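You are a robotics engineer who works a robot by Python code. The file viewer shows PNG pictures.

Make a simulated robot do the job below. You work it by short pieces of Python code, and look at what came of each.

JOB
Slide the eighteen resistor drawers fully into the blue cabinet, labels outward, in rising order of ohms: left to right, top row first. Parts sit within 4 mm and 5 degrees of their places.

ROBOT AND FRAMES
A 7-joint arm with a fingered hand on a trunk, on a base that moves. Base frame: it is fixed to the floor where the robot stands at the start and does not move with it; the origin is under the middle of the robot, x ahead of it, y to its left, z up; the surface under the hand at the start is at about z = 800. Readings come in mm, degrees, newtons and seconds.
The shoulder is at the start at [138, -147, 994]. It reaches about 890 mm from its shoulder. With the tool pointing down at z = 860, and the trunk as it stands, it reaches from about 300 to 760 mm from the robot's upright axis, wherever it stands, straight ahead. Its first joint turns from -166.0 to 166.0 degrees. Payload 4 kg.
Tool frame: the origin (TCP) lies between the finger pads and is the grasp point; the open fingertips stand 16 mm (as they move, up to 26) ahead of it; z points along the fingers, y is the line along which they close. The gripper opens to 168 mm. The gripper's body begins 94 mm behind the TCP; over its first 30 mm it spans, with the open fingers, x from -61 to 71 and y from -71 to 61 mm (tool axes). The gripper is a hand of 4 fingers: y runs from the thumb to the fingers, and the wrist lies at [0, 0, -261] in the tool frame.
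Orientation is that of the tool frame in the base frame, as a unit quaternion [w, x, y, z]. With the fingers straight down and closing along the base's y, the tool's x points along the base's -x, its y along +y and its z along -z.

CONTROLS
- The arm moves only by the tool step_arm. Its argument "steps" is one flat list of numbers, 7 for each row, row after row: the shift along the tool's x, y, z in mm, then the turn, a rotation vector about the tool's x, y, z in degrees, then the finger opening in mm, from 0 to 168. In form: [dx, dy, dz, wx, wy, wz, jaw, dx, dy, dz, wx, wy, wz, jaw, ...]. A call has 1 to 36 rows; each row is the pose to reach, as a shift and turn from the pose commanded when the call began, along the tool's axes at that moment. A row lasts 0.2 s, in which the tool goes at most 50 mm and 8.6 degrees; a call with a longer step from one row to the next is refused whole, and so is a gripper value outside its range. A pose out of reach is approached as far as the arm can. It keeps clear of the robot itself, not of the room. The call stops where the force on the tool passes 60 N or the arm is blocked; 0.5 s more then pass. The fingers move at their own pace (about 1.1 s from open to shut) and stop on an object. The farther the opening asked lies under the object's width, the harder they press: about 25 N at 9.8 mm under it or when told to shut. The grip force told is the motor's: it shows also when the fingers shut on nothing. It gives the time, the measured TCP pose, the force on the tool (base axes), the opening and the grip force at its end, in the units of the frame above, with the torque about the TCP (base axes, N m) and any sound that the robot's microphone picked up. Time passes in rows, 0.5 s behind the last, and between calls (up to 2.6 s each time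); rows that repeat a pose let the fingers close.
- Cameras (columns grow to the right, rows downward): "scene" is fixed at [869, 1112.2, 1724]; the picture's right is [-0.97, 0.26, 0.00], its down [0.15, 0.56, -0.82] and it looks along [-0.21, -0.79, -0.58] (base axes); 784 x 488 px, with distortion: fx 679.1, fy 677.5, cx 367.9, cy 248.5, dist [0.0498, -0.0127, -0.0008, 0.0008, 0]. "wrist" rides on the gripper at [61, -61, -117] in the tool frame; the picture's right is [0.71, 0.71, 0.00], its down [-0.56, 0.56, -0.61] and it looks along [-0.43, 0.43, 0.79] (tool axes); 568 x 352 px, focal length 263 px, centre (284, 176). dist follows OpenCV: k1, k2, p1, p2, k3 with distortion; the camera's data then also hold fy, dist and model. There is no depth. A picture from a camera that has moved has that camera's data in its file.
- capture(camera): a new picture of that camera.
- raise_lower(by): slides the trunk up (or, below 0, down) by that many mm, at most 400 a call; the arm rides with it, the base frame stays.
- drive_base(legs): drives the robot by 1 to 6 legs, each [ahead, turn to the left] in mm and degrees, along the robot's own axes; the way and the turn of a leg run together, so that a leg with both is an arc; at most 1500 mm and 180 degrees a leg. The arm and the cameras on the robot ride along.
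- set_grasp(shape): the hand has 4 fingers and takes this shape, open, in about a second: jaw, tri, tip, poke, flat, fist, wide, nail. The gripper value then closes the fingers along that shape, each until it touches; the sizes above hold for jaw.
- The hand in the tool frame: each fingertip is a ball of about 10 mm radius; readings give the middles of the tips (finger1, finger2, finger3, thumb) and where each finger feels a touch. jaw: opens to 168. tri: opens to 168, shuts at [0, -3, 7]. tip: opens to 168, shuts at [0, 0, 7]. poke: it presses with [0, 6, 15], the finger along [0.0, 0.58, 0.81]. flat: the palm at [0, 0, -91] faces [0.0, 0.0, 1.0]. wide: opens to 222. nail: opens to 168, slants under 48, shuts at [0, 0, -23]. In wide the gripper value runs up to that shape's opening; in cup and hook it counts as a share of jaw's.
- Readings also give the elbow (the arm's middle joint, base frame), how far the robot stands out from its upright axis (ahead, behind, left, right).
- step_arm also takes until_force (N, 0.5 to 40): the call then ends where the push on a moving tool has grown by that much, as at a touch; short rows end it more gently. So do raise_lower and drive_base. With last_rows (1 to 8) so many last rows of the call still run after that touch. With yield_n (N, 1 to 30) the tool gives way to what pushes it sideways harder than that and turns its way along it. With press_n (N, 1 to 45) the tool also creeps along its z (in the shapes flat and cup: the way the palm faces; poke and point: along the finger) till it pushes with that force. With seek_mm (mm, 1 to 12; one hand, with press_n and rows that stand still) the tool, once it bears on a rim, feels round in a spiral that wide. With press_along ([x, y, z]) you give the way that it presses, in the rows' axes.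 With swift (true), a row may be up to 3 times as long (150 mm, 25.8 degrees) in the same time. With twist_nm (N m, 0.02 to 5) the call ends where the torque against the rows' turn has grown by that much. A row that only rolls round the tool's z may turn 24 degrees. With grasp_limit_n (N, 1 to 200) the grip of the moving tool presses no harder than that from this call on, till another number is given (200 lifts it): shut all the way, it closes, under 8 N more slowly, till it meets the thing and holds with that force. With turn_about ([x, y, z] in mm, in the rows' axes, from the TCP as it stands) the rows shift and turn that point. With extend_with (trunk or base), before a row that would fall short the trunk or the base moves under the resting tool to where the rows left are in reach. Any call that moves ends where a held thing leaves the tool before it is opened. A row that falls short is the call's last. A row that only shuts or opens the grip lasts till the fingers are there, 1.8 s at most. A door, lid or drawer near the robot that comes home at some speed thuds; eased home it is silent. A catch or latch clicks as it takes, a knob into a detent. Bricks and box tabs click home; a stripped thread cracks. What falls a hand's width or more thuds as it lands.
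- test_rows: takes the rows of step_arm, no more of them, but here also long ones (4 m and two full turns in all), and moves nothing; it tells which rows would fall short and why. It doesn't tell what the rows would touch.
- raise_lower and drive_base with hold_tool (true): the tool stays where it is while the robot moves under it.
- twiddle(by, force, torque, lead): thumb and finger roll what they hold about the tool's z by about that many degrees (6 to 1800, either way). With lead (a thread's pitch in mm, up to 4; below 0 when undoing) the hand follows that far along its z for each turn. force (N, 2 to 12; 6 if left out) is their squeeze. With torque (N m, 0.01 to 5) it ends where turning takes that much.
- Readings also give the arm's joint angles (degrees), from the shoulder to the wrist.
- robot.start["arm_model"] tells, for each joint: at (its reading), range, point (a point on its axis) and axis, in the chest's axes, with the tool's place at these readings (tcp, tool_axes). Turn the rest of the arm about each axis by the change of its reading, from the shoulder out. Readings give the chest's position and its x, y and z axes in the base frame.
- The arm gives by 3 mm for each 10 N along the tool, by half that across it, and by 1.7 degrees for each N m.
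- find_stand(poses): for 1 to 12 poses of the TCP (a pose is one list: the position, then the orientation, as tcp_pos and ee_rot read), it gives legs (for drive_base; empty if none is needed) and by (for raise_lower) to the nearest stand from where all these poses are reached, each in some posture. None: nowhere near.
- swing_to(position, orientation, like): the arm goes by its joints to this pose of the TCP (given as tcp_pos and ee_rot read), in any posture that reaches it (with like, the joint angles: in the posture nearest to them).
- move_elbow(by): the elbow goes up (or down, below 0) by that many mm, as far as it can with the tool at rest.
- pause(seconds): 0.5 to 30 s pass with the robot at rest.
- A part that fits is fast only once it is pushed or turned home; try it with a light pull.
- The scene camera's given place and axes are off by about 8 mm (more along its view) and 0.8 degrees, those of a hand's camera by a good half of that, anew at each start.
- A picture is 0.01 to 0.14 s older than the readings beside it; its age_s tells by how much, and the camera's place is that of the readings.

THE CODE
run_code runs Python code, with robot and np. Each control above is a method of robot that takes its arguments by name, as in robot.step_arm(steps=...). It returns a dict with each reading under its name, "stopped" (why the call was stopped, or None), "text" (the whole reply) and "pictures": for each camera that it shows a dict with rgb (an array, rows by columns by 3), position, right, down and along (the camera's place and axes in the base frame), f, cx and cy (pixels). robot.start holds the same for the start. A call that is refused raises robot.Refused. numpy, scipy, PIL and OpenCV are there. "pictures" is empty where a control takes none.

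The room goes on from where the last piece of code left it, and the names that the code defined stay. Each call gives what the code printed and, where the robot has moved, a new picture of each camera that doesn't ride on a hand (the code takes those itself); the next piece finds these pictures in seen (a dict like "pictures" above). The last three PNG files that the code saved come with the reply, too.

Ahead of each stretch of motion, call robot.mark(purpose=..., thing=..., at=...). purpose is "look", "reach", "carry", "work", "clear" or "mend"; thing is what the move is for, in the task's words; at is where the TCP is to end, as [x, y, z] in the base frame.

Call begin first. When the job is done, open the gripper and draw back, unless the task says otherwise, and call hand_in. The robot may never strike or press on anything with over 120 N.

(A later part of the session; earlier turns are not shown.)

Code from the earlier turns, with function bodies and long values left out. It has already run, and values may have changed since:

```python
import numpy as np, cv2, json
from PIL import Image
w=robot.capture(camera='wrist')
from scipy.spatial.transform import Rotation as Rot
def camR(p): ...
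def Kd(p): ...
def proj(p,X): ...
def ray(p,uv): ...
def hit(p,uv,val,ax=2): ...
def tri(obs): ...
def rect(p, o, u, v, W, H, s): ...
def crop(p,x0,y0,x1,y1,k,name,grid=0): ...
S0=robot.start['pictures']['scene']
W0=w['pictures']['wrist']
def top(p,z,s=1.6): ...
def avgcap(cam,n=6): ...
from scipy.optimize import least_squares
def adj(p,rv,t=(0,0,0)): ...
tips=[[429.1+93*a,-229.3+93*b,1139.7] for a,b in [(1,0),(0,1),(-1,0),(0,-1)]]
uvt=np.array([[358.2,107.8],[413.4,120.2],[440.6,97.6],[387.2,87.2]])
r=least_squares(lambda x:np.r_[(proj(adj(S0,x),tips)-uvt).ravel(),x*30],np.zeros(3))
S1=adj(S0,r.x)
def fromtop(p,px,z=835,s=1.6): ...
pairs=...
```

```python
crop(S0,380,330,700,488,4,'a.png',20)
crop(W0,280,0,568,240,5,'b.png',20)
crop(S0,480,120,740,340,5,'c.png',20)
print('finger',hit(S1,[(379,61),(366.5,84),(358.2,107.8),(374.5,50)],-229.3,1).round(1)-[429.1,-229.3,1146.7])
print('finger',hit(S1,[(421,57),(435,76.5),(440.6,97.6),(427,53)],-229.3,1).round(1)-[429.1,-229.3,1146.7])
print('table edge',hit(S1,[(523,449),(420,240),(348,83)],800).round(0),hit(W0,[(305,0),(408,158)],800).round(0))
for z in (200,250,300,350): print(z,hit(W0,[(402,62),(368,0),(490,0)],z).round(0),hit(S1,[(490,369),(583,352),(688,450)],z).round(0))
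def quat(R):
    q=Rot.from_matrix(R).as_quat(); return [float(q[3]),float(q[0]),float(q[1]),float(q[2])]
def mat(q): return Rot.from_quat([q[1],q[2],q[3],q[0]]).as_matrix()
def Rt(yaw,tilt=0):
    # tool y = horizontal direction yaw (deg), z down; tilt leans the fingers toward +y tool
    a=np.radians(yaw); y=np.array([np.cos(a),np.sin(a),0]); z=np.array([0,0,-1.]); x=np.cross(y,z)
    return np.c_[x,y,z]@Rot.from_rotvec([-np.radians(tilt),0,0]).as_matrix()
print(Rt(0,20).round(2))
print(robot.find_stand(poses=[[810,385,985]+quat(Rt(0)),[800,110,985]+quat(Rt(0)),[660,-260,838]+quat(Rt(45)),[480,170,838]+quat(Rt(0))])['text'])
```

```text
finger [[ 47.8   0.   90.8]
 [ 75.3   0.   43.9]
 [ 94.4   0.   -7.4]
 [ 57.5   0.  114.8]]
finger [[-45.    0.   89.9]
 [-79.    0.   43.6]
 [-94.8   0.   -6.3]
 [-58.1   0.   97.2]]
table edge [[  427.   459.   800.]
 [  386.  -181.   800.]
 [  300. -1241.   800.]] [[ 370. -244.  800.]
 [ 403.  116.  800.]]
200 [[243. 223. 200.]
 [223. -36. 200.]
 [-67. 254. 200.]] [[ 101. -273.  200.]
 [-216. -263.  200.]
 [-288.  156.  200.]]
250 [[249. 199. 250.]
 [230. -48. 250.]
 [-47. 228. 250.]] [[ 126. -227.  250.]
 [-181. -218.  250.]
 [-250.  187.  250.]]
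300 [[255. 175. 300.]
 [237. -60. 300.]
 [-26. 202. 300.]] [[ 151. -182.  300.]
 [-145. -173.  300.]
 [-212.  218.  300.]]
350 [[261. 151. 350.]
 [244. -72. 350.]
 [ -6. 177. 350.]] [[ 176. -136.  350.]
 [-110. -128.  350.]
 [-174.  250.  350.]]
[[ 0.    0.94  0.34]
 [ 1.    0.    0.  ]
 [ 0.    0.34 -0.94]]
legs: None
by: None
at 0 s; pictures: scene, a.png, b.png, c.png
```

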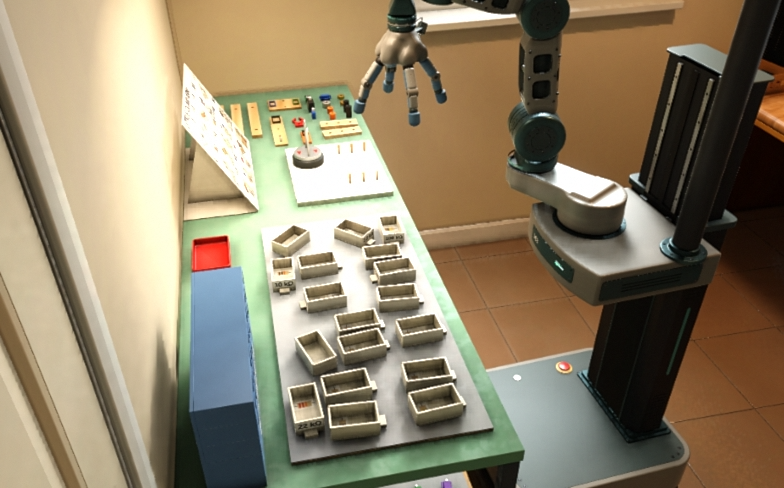

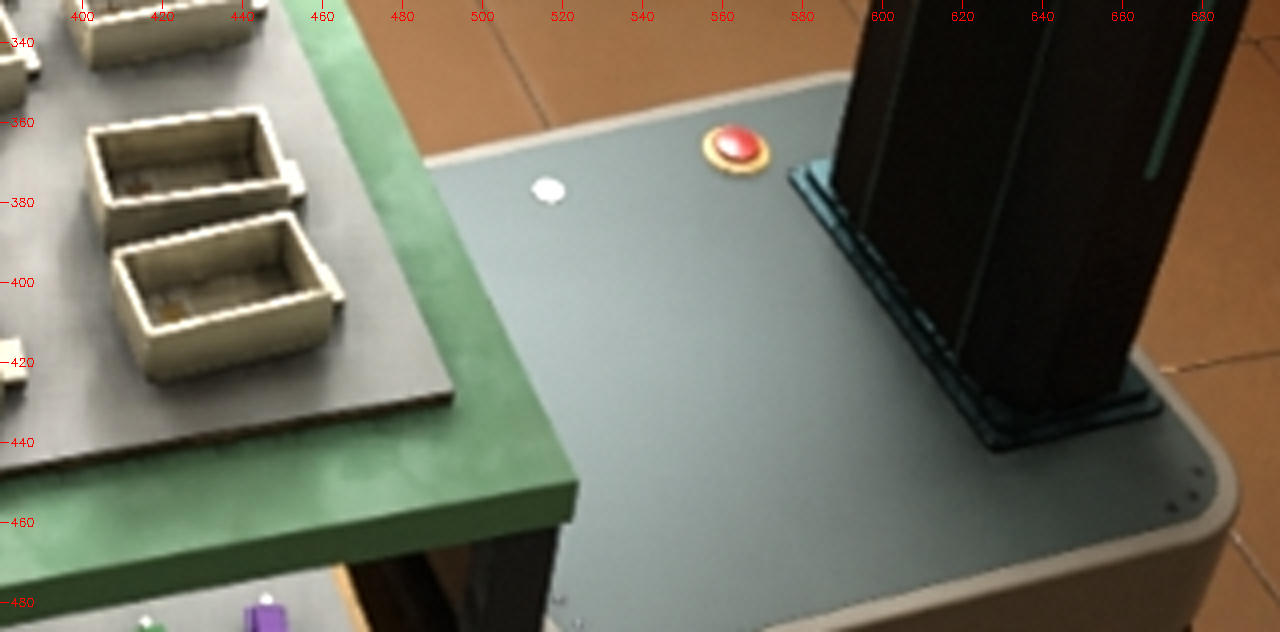

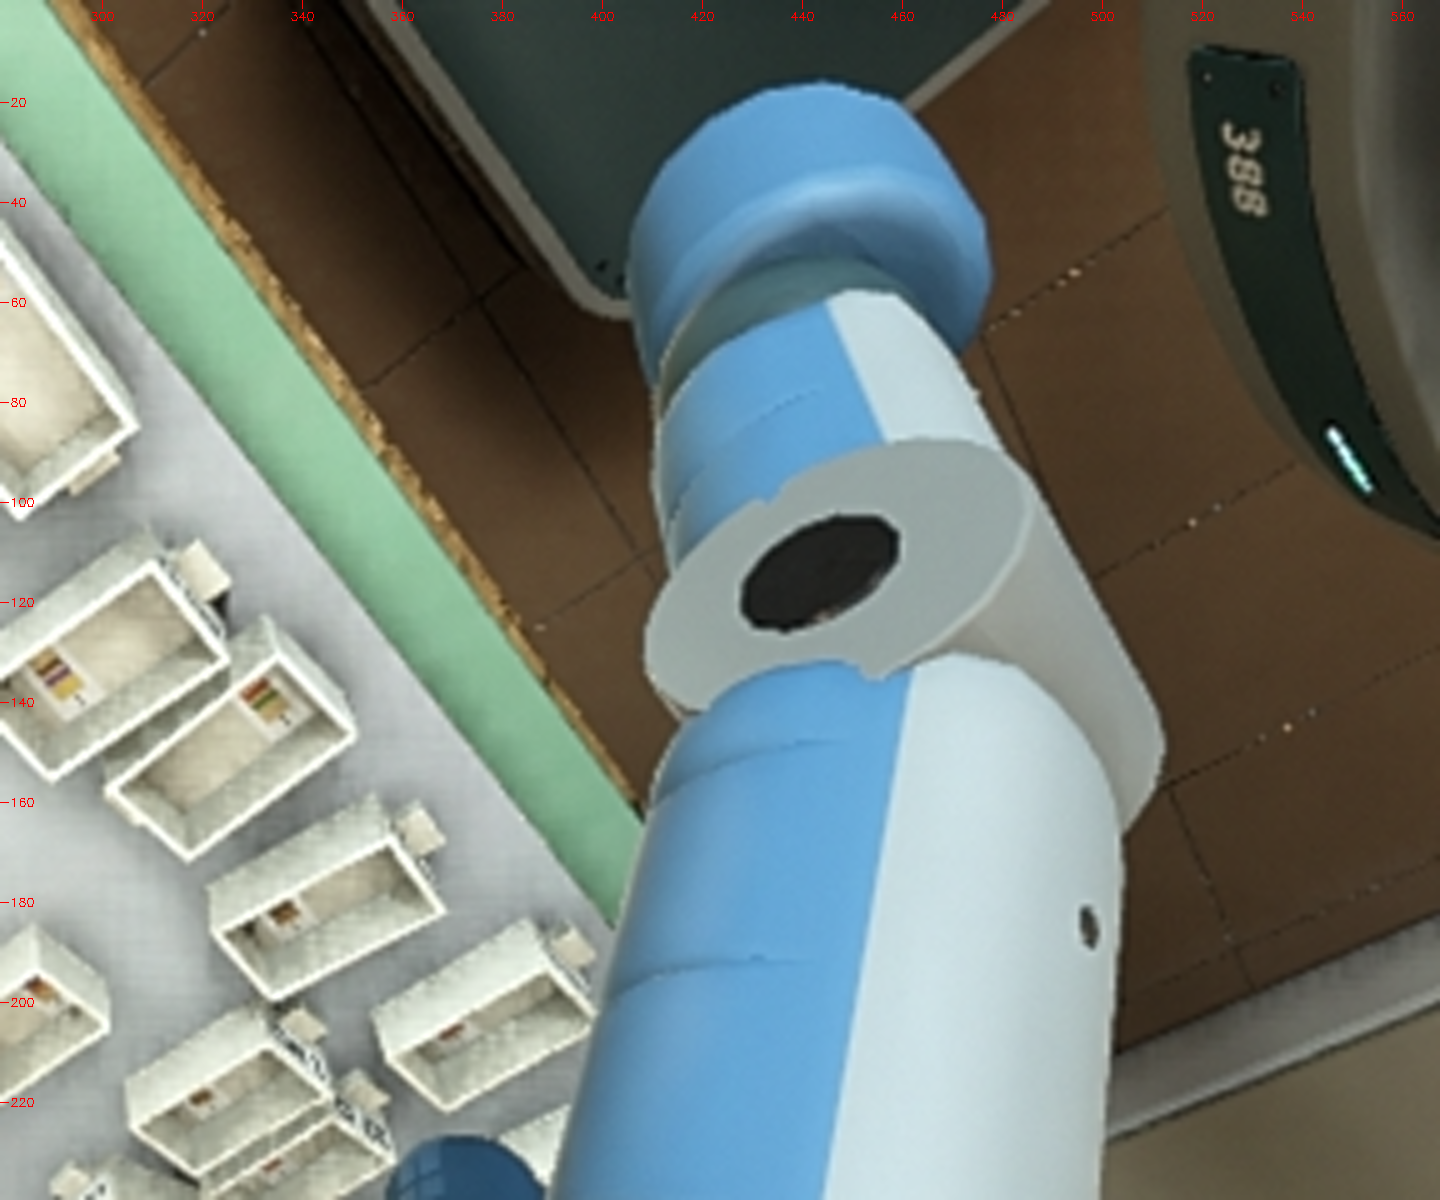

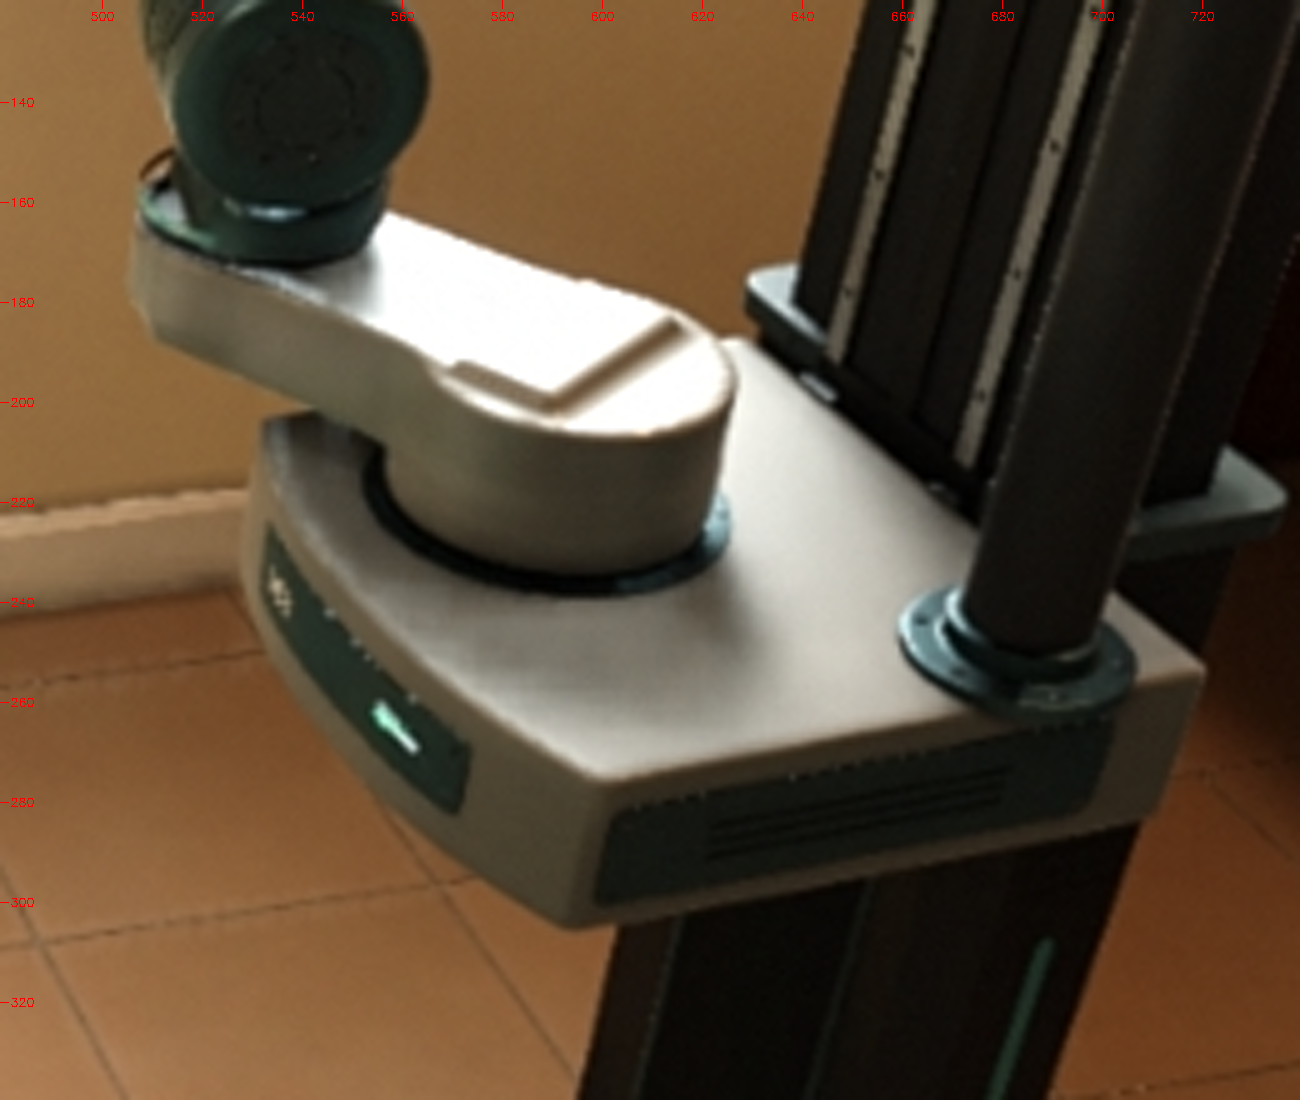

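```python
AM=robot.start['arm_model']
Q0=np.array(AM['at']);PT=np.array(AM['point']);AX=np.array(AM['axis']);AX/=np.linalg.norm(AX,axis=1,keepdims=True);RNG=np.array(AM['range'])
def fk(q,base=(0,0,0),cz=1073.7,pts=False):
    R=Rot.from_euler('z',base[2],degrees=True).as_matrix();t=np.array([base[0],base[1],cz],float);P=[]
    for i in range(7):
        P.append(R@PT[i]+t)
        Ri=Rot.from_rotvec(AX[i]*np.radians(q[i]-Q0[i])).as_matrix()
        t=t+R@(PT[i]-Ri@PT[i]);R=R@Ri
    out=(R@np.array(AM['tcp'])+t,R@np.array(AM['tool_axes']).T)
    return out+(np.array(P),) if pts else out
def ik(p,R,base,cz,q0):
    def f(q):
        a,B=fk(q,base,cz)
        return np.r_[a-p,Rot.from_matrix(B@R.T).as_rotvec()*300,(q-q0)*0.01]
    r=least_squares(f,np.clip(q0,RNG[:,0]+1,RNG[:,1]-1),bounds=(RNG[:,0],RNG[:,1]));return r.x,np.linalg.norm(r.fun[:6])
for base in [(125,200,-3),(110,220,-3)]:
  print(base)
  for p,yaw in [((795,385,986),-3),((780,110,986),-3),((790,385,900),-3),((667,-256,838),45),((470,170,838),0),((470,350,838),0),((765,336,838),-92),((708,2,838),178),((545,-30,838),178),((465,-170,838),-92)]:
    for sg in ([0] if abs(yaw)<170 else [150,-150]):
        q,e=ik(np.array(p),Rt(yaw),base,1103.7,np.array([40,-40,10,70,0,95,sg or -yaw]));print(p,yaw,q.round(0),round(e,1))
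print(hit(W0,[(502,225),(568,202)],0).round(0))
for z in (300,500,600,700): print(z,hit(S1,[(465,472),(470,488)],z).round(0))
print('leg',hit(S1,[(497,466),(518,462)],765).round(0))
print('chest',hit(S1,[(598,275),(532,204),(545,245)],835).round(0))
```

```text
(125, 200, -3)
(795, 385, 986) -3 [  8. -37.  45.  56.   0.  79.  29.] 0.0
(780, 110, 986) -3 [ 35. -40.  35.  72.   0.  73.   5.] 0.0
(790, 385, 900) -3 [ 13. -43.  51.  63.  -0.  66.  31.] 0.0
(667, -256, 838) 45 [ 59. -25.  58.  62.  -0.  60. -82.] 0.0
(470, 170, 838) 0 [ 58. -91.  13. 145.  -0.  22.  30.] 0.0
(470, 350, 838) 0 [  44. -105.   25.  123.   -0.   31.   58.] 0.0
(765, 336, 838) -92 [ 23. -52.  51.  75.  -0.  54. 118.] 0.0
(708, 2, 838) 178 [ 45. -38.  40.  97.  -0.  43. 172.] 0.0
(708, 2, 838) 178 [  96.  -94.   89.    2.  -11.   89. -172.] 1.4
(545, -30, 838) 178 [ 64. -52.  23. 129.  -0.  29. 168.] 0.0
(545, -30, 838) 178 [ 154. -135.   89.    2.  -32.   89. -168.] 4.0
(465, -170, 838) -92 [ 82. -47.  27. 121.  -0.  32.  55.] 0.0
(110, 220, -3)
(795, 385, 986) -3 [  8. -35.  47.  53.   0.  81.  26.] 0.0
(780, 110, 986) -3 [ 34. -37.  39.  66.   0.  75.   2.] 0.0
(790, 385, 900) -3 [ 13. -41.  52.  60.  -0.  68.  28.] 0.0
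(667, -256, 838) 45 [ 55. -20.  64.  50.  -0.  65. -84.] 0.0
(470, 170, 838) 0 [ 58. -85.  14. 144.  -0.  22.  24.] 0.0
(470, 350, 838) 0 [  45. -101.   25.  125.   -0.   31.   54.] 0.0
(765, 336, 838) -92 [ 23. -49.  53.  73.  -0.  55. 115.] 0.0
(708, 2, 838) 178 [ 49. -40.  44.  89.  -0.  47. 171.] 0.0
(708, 2, 838) 178 [  90.  -86.   89.    2.  -13.   89. -172.] 1.7
(545, -30, 838) 178 [ 64. -50.  25. 124.  -0.  31. 165.] 0.0
(545, -30, 838) 178 [ 146. -128.   89.    2.  -27.   89. -172.] 3.5
(465, -170, 838) -92 [ 81. -45.  30. 115.  -0.  35.  53.] 0.0
[[ 278. 1815.    0.]
 [-108. 1881.    0.]]
300 [[358. 132. 300.]
 [364. 178. 300.]]
500 [[430. 270. 500.]
 [435. 309. 500.]]
600 [[466. 338. 600.]
 [471. 375. 600.]]
700 [[502. 407. 700.]
 [506. 440. 700.]]
leg [[469. 455. 765.]
 [431. 457. 765.]]
chest [[  81.  104.  835.]
 [  79. -208.  835.]
 [ 135.  -32.  835.]]
at 0 s; pictures: none, as the robot has not moved
```

```python
robot.mark(purpose='reach',thing='resistor drawers and blue cabinet',at=[535,-51,1177])
r=robot.set_grasp(shape='tip'); print(r['text'])
r=robot.raise_lower(by=28); print(r['tcp_pos'])
r=robot.drive_base(legs=[[0,72],[160,0],[92,-75]]); print(r['text'])
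cur=r
W1=avgcap('wrist'); crop(W1,0,0,568,352,2.5,'a.png');
```

```text
t: 0.9
tcp_pos: [429.1, -229.3, 1146.7]
ee_rot: [0.0, 0.0, 1.0, 0.0]
ft_force: [1.1, 0.1, -0.1]
wrist_torque: [-0.01, 0.02, 0.0]
finger_gap: 167.7
finger_force: 0.0
shape: tip
fingertips: [[120.5, 0.1, -8.7], [-0.1, 93.2, 6.6], [-119.9, -0.4, -9.5], [0.0, -93.1, 6.4]]
joint angles: [62.1, -46.3, -2.7, 86.0, 0.1, 96.7, -105.9]
elbow: [162.4, -150.9, 1337.5]
trunk travel left (down, up): [-557.0, 33.0]
robot x, y, heading: [-1.4, 2.7, 0.3]
stands out: [564.0, 255.0, 267.0, 334.0]
chest position: [0.1, 0.1, 1073.7]
chest axes: [[1.0, 0.0, 0.0], [0.0, 1.0, 0.0001], [0.0, -0.0001, 1.0]]
[430.1, -229.6, 1172.5]
t: 12.1
tcp_pos: [532.9, 320.4, 1173.1]
ee_rot: [-0.001, -0.381, 0.925, 0.0]
ft_force: [0.0, -0.3, -0.7]
wrist_torque: [0.01, 0.01, -0.01]
finger_gap: 167.7
finger_force: 0.0
shape: tip
fingertips: [[123.7, 0.0, -12.9], [-0.1, 93.2, 6.6], [-123.8, 0.8, -12.9], [0.0, -93.1, 6.4]]
joint angles: [62.0, -46.1, -2.8, 86.1, 0.1, 96.7, -106.0]
elbow: [283.9, 185.0, 1367.4]
trunk travel left (down, up): [-586.0, 4.0]
robot x, y, heading: [67.0, 182.2, 44.6]
stands out: [567.0, 259.0, 267.0, 335.0]
chest position: [67.0, 182.0, 1101.6]
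chest axes: [[0.7104, 0.7038, 0.0], [-0.7038, 0.7104, 0.0001], [0.0, 0.0, 1.0]]
stops so far: 1
stopped in leg 3: the robot was blocked (the scanner: something stands in the base's way); the commanded pose is now the measured one
at 12 s; pictures: scene, a.png
```

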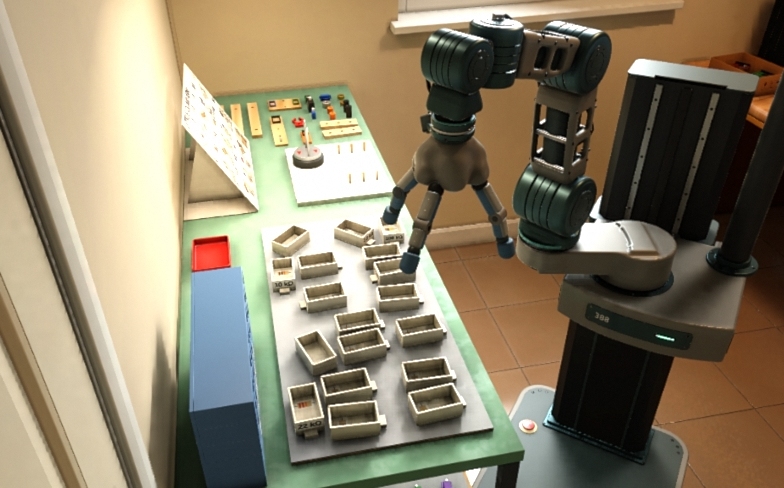

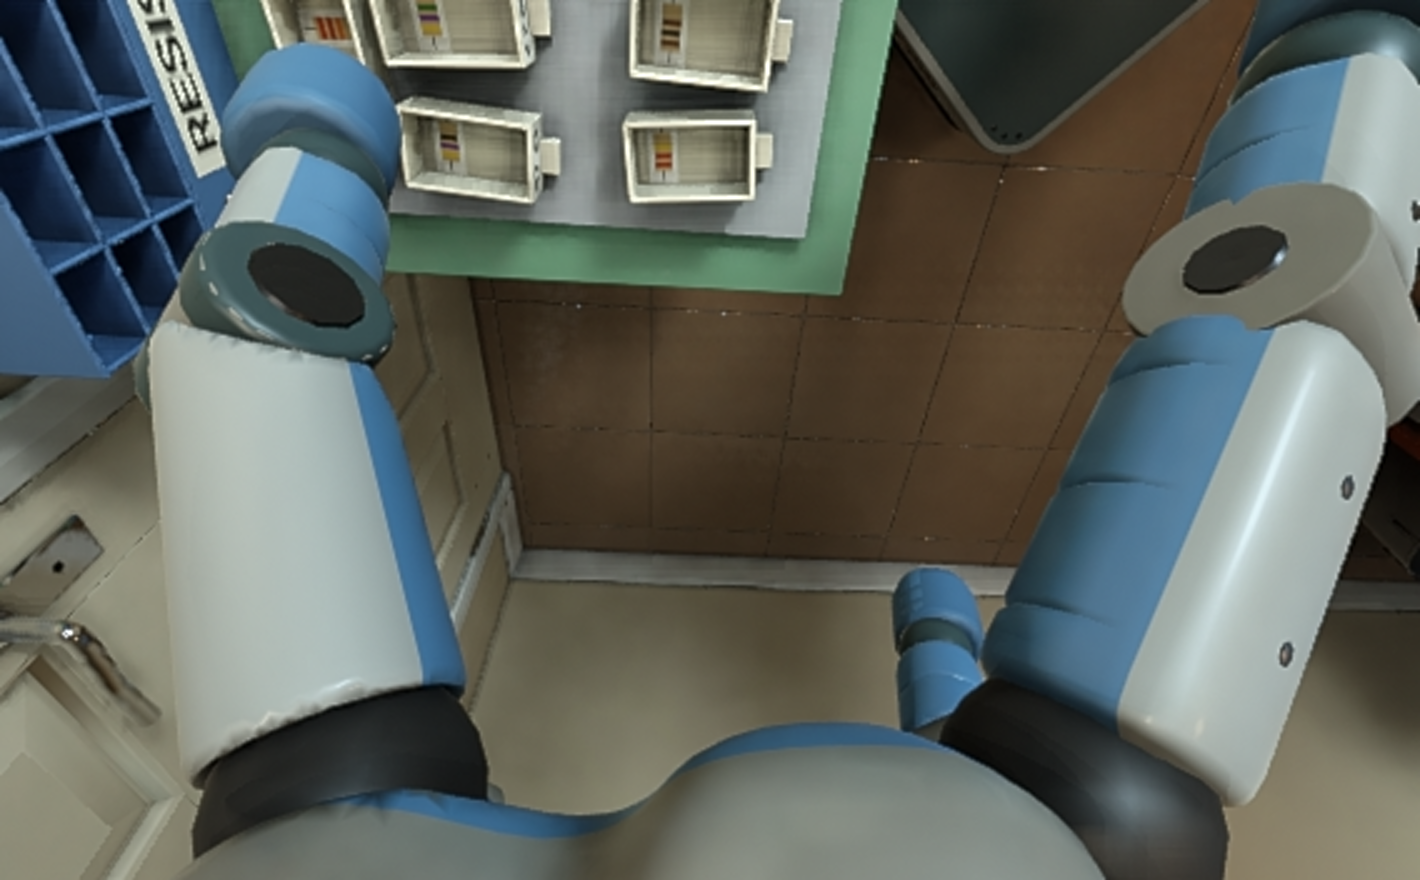

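```python
r=robot.drive_base(legs=[[0,-47.5],[52,0]]); print(r['text'])
cur=r
W2=avgcap('wrist'); crop(W2,0,0,568,352,2.5,'a.png');
```

```text
t: 15.2
tcp_pos: [536.8, -68.9, 1173.8]
ee_rot: [0.0, 0.022, 1.0, 0.0]
ft_force: [-0.8, -0.3, 0.4]
wrist_torque: [-0.03, -0.04, 0.0]
finger_gap: 167.7
finger_force: 0.0
shape: tip
fingertips: [[123.7, 0.0, -12.9], [-0.1, 93.2, 6.6], [-123.8, 0.8, -12.9], [0.0, -93.1, 6.4]]
joint angles: [61.9, -46.1, -2.8, 86.1, 0.1, 96.7, -105.9]
elbow: [273.7, 19.6, 1366.5]
trunk travel left (down, up): [-586.0, 4.0]
robot x, y, heading: [114.6, 178.0, -2.4]
stands out: [567.0, 261.0, 267.0, 335.0]
chest position: [116.9, 179.2, 1101.5]
chest axes: [[0.9991, -0.0429, 0.0007], [0.0429, 0.9991, 0.0001], [-0.0007, -0.0001, 1.0]]
stops so far: 1
at 15 s; pictures: scene, a.png
```

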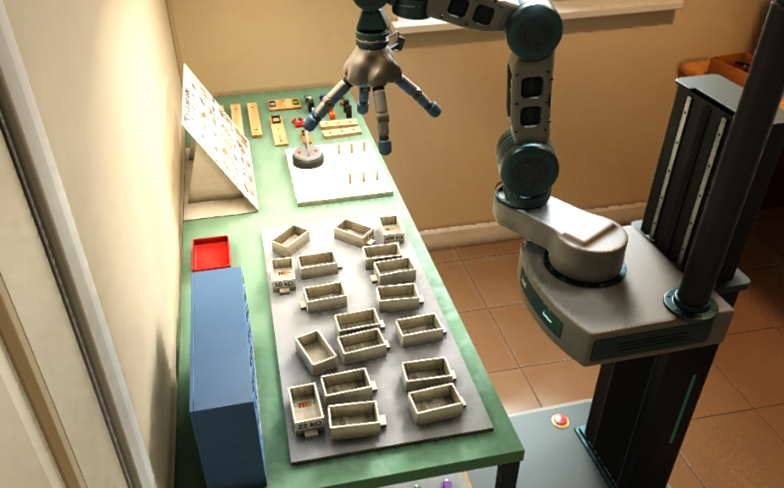

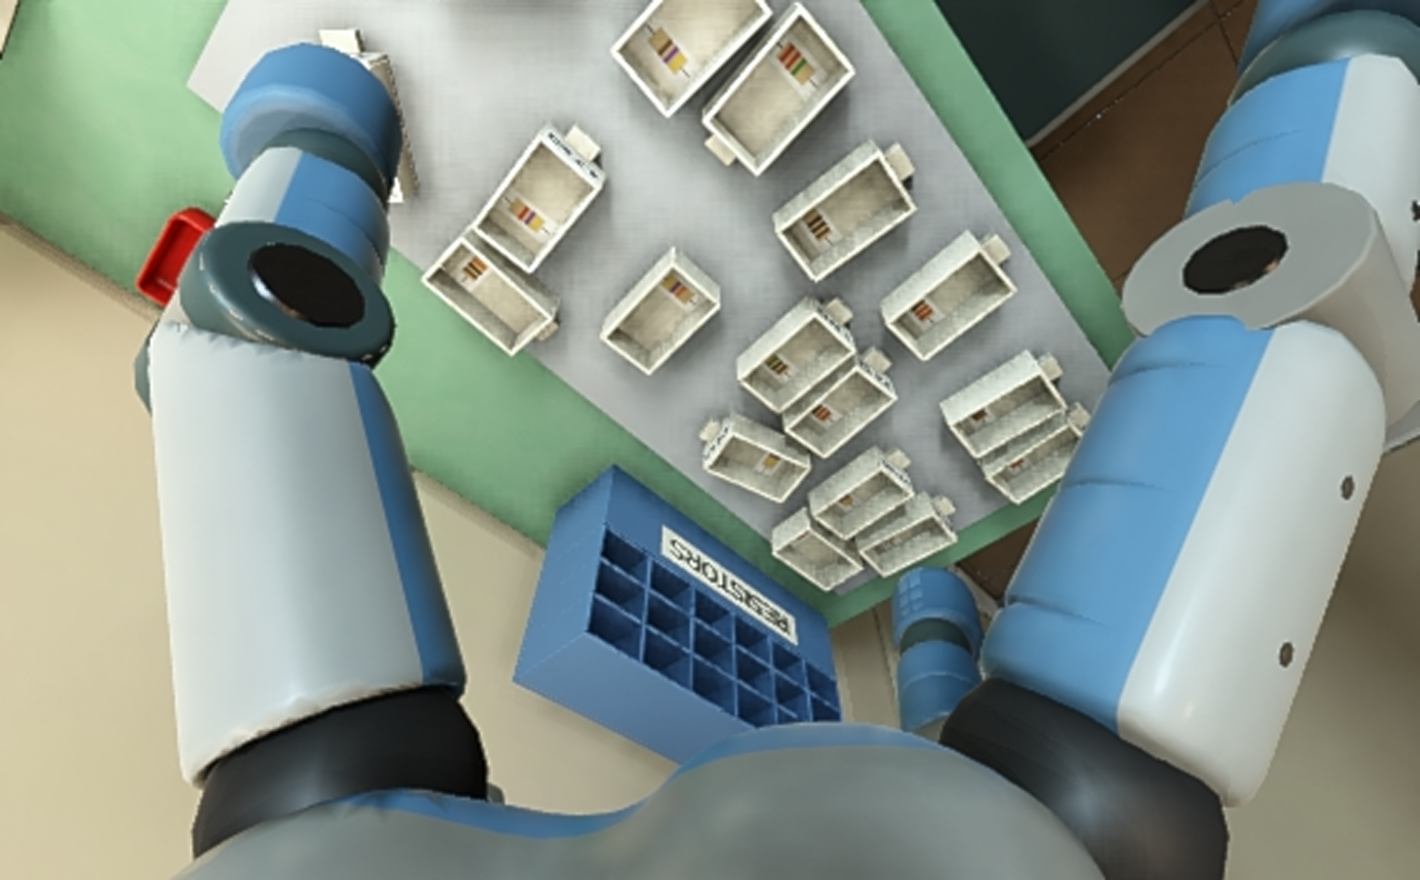

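```python
def top2(p,z,x1,y1,W,H,s):
    im=rect(p,[x1,y1,z],[0,-1,0],[-1,0,0],W,H,s)
    for y in range(-400,481,50):
        X=int((y1-y)*s); cv2.line(im,(X,0),(X,15),(255,0,0),1); cv2.putText(im,str(y),(X-12,28),0,.5,(255,0,0),1)
    for x in range(400,951,50):
        Y=int((x1-x)*s); cv2.line(im,(0,Y),(15,Y),(255,0,0),1); cv2.putText(im,str(x),(18,Y+4),0,.5,(255,0,0),1)
    return im
Image.fromarray(top2(W2,842,830,420,600,400,2.5)).save('a.png')
crop(W1,90,0,330,100,6,'b.png',20)
crop(W2,240,0,440,240,6,'c.png',20);
```

```text
at 15 s; pictures: a.png, b.png, c.png
```

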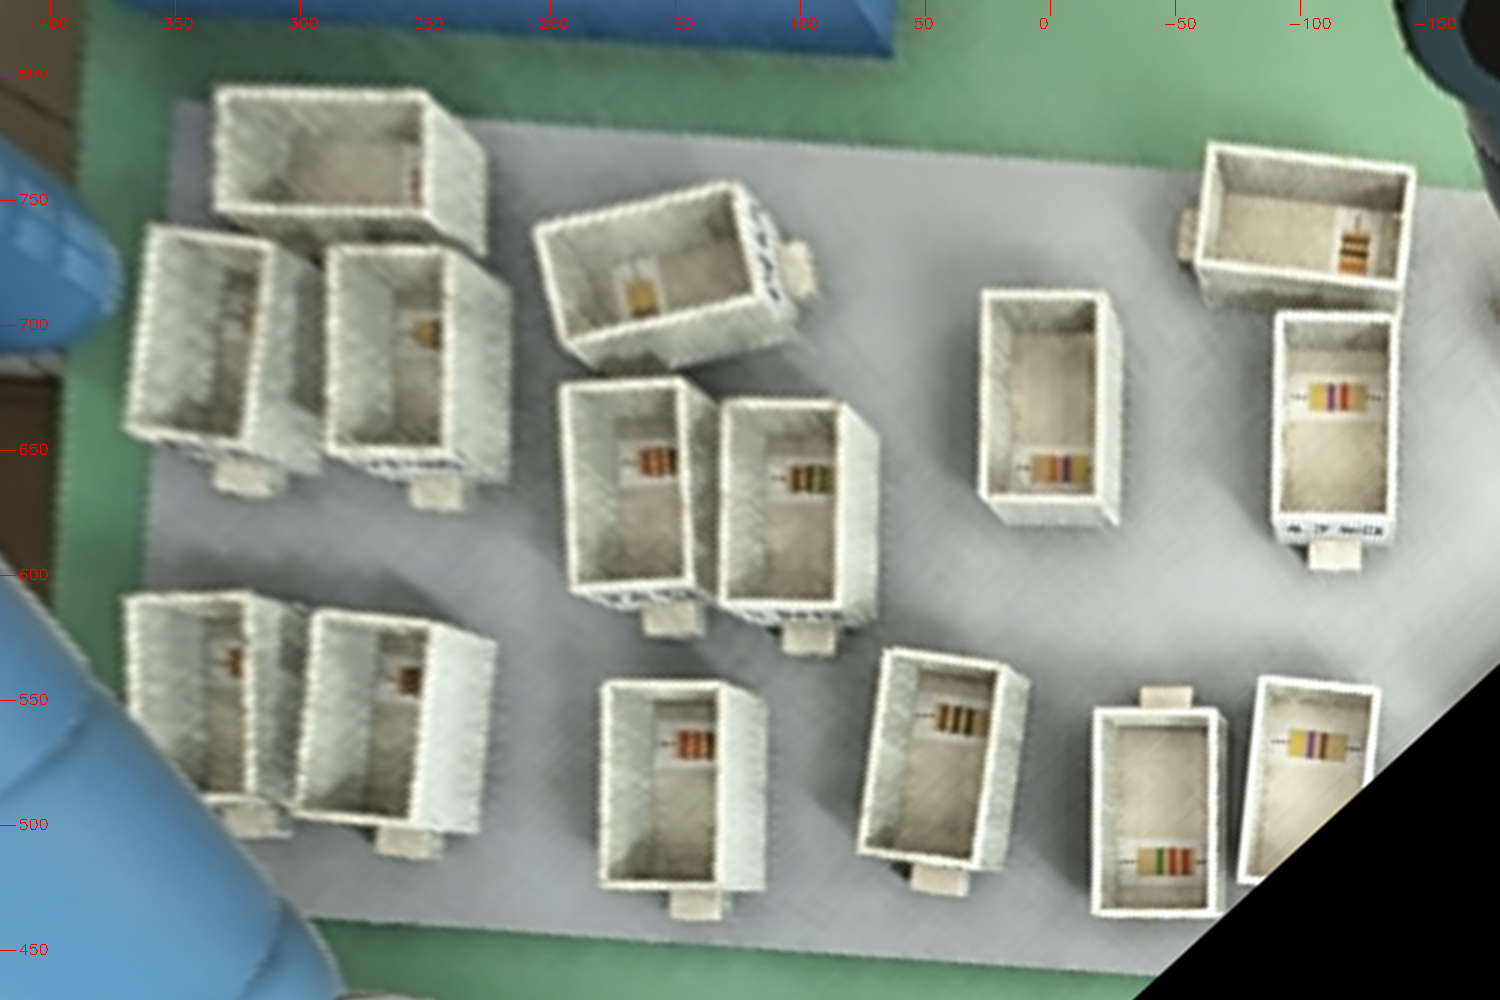

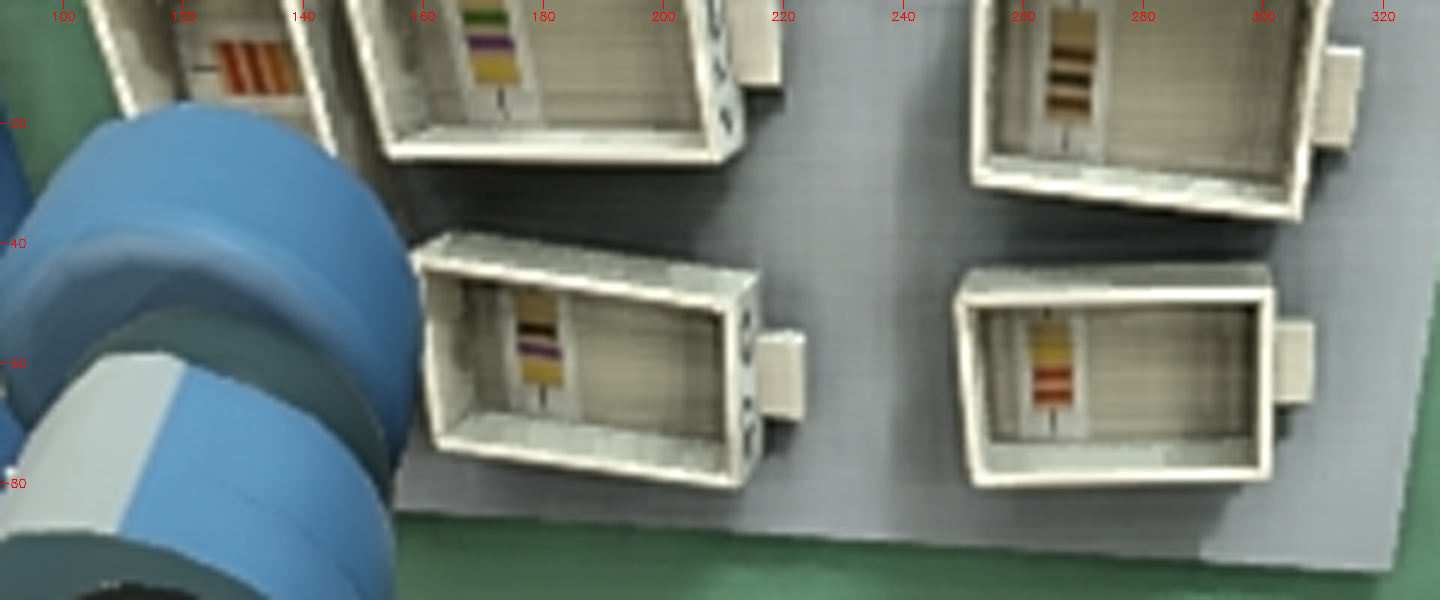

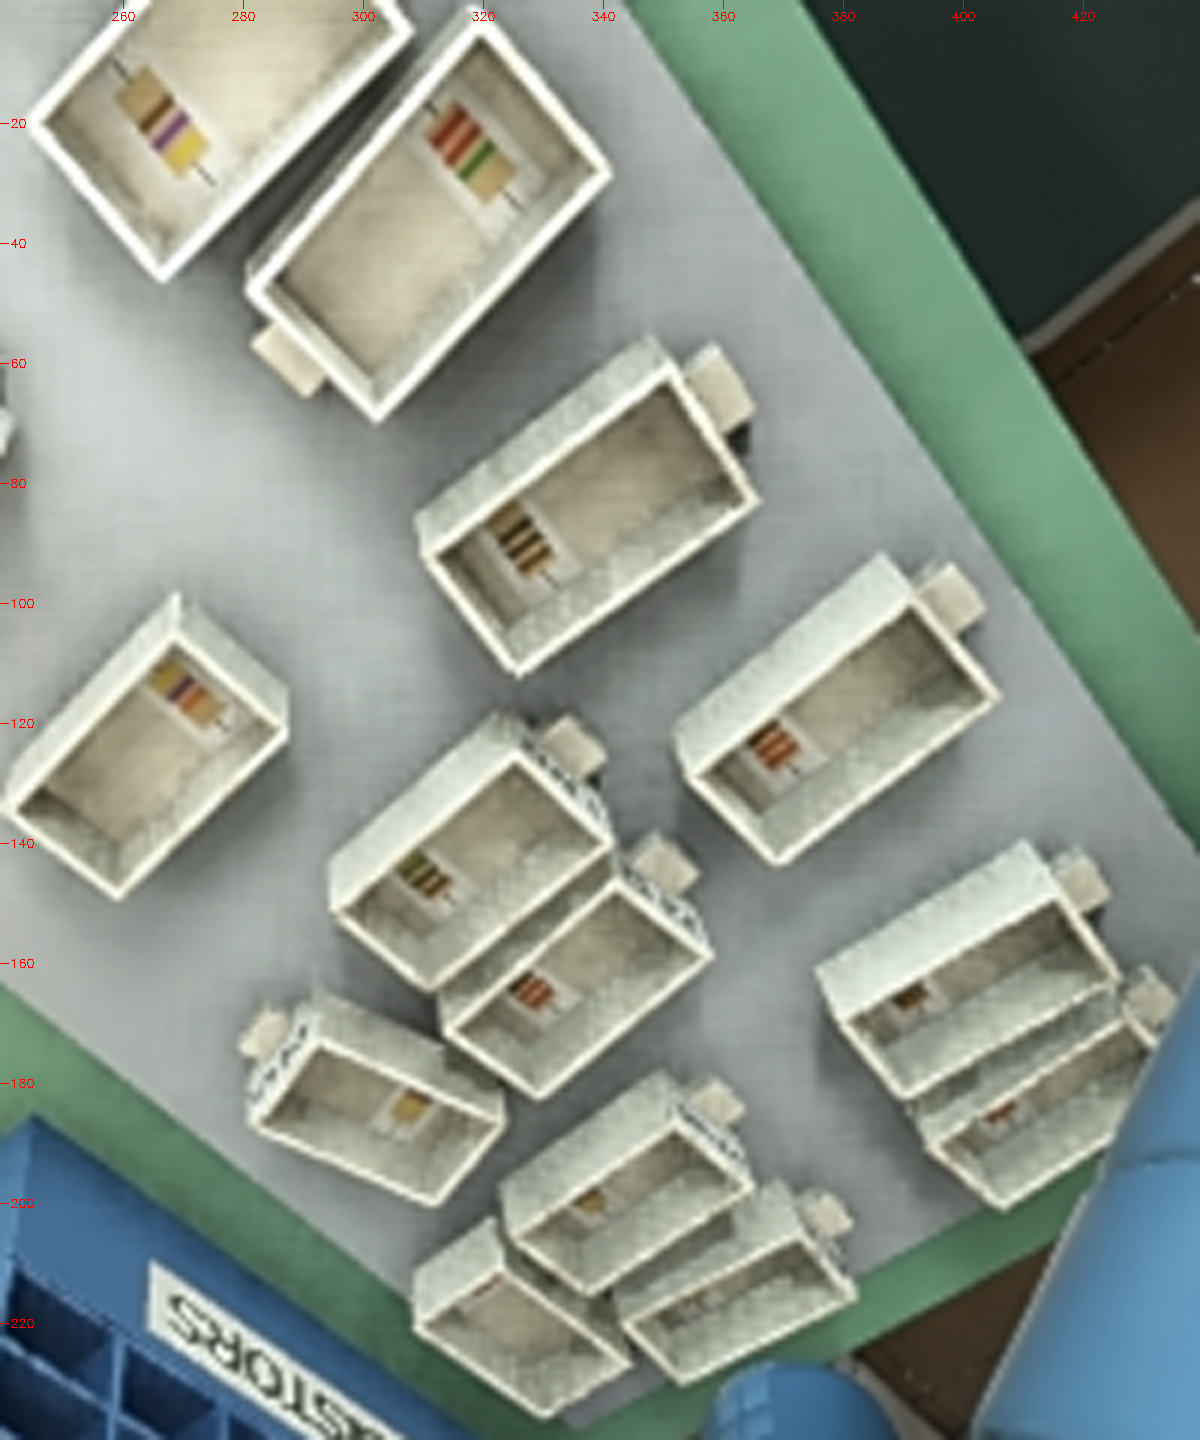

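```python
from scipy.ndimage import map_coordinates, gaussian_filter, gaussian_filter1d
# name: centre x,y, yaw (front -> rear direction)
D={'10':[526,42,-7],'22':[636,168,3],'47':[696,340,-6],'100':[543,275,-4],'220':[516,156,0],'470':[516,-104,-4],
'1k':[698,-229,44],'2k2':[547,-217,-48],'4k7':[664,-113,-1],'10k':[743,-102,-96],'22k':[770,291,-90],'47k':[672,2,180],
'100k':[460,-212,-93],'220k':[550,343,3],'470k':[721,160,105],'1M':[628,107,0],'2M2':[506,-42,180],'4M7':[690,265,0]}
NAMES=list(D)
def dframe(d):
    a=np.radians(d[2]);return np.array([np.cos(a),np.sin(a),0]),np.array([-np.sin(a),np.cos(a),0])
def rimpts(d,L,Wd,z,n=7):
    u,v=dframe(d);c=np.array([d[0],d[1],z]);P=[];T=[]
    for s in (-1,1):
        for t in np.linspace(-.8,.8,n+2): P.append(c+u*t*L/2+v*s*Wd/2);T.append(u)
        for t in np.linspace(-.7,.7,n-2): P.append(c+u*s*L/2+v*t*Wd/2);T.append(v)
    return np.array(P),np.array(T)
def gray(p):
    if 'g' not in p: p['g']=gaussian_filter(p['rgb'].astype(float).min(2),.4)
    return p['g']
def ridge(p,P,T,rad=3,wmm=2.5):
    uv=proj(p,P);t=proj(p,P+T)-uv;sc=np.linalg.norm(t,axis=1);t/=sc[:,None]+1e-9;n=np.c_[-t[:,1],t[:,0]]
    g=gray(p);s=np.arange(-rad-4,rad+4.01,.1);out=[]
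    for i in range(len(P)):
        H,Wi=g.shape
        if not(6<uv[i,0]<Wi-6 and 6<uv[i,1]<H-6): continue
        pr=np.mean([map_coordinates(g,[uv[i,1]+s*n[i,1]+k*t[i,1],uv[i,0]+s*n[i,0]+k*t[i,0]],order=1,mode='nearest') for k in(-1.5,-.5,.5,1.5)],0)
        w=p['f']/np.linalg.norm(P[i]-p['position'])*wmm
        k=int(min(max(w,1.6),3.9)*10)
        pr=gaussian_filter1d(pr,max(3,w*2.5))
        sc_=np.minimum(pr-np.roll(pr,k),pr-np.roll(pr,-k)); sc2=2*pr-np.roll(pr,k)-np.roll(pr,-k)
        sc2[np.abs(s)>rad]=-99;j=sc2.argmax()
        if sc_[j]>6 and abs(s[j])<rad-.15 and pr[j]>150: out.append((i,uv[i]+s[j]*n[i],n[i]))
    return out
def wadj(p,h):
    # h: rotation (rad, camera axes) and shift (mm, camera axes)
    q=adj(p,h[:3],camR(p).T@h[3:6]); return q
def overlay(p,polys,k=2.5,box=None,col=(255,0,0)):
    x0,y0,x1,y1=box or (0,0,p['rgb'].shape[1],p['rgb'].shape[0])
    c=crop(p,x0,y0,x1,y1,k,None)
    for P in polys:
        uv=proj(p,P)
        if uv.min()<-2000 or uv.max()>3000: continue
        cv2.polylines(c,[np.round(((uv-[x0,y0]+.5)*k-.5)*16).astype(np.int32)],True,col,1,cv2.LINE_AA,4)
    return c
def rimpoly(d,L,Wd,z):
    u,v=dframe(d);c=np.array([d[0],d[1],z]);return np.array([c+u*a*L/2+v*b*Wd/2 for a,b in[(-1,-1),(1,-1),(1,1),(-1,1)]])
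polys=[rimpoly(d,82,48,842) for d in D.values()]
Image.fromarray(np.vstack([overlay(W0,polys,2.2),overlay(W2,polys,2.2)])).save('a.png')
Image.fromarray(overlay(W1,polys,2.5)).save('b.png')
Image.fromarray(overlay(S1,polys,4,(250,200,500,460))).save('c.png')
```

```text
at 15 s; pictures: a.png, b.png, c.png
```

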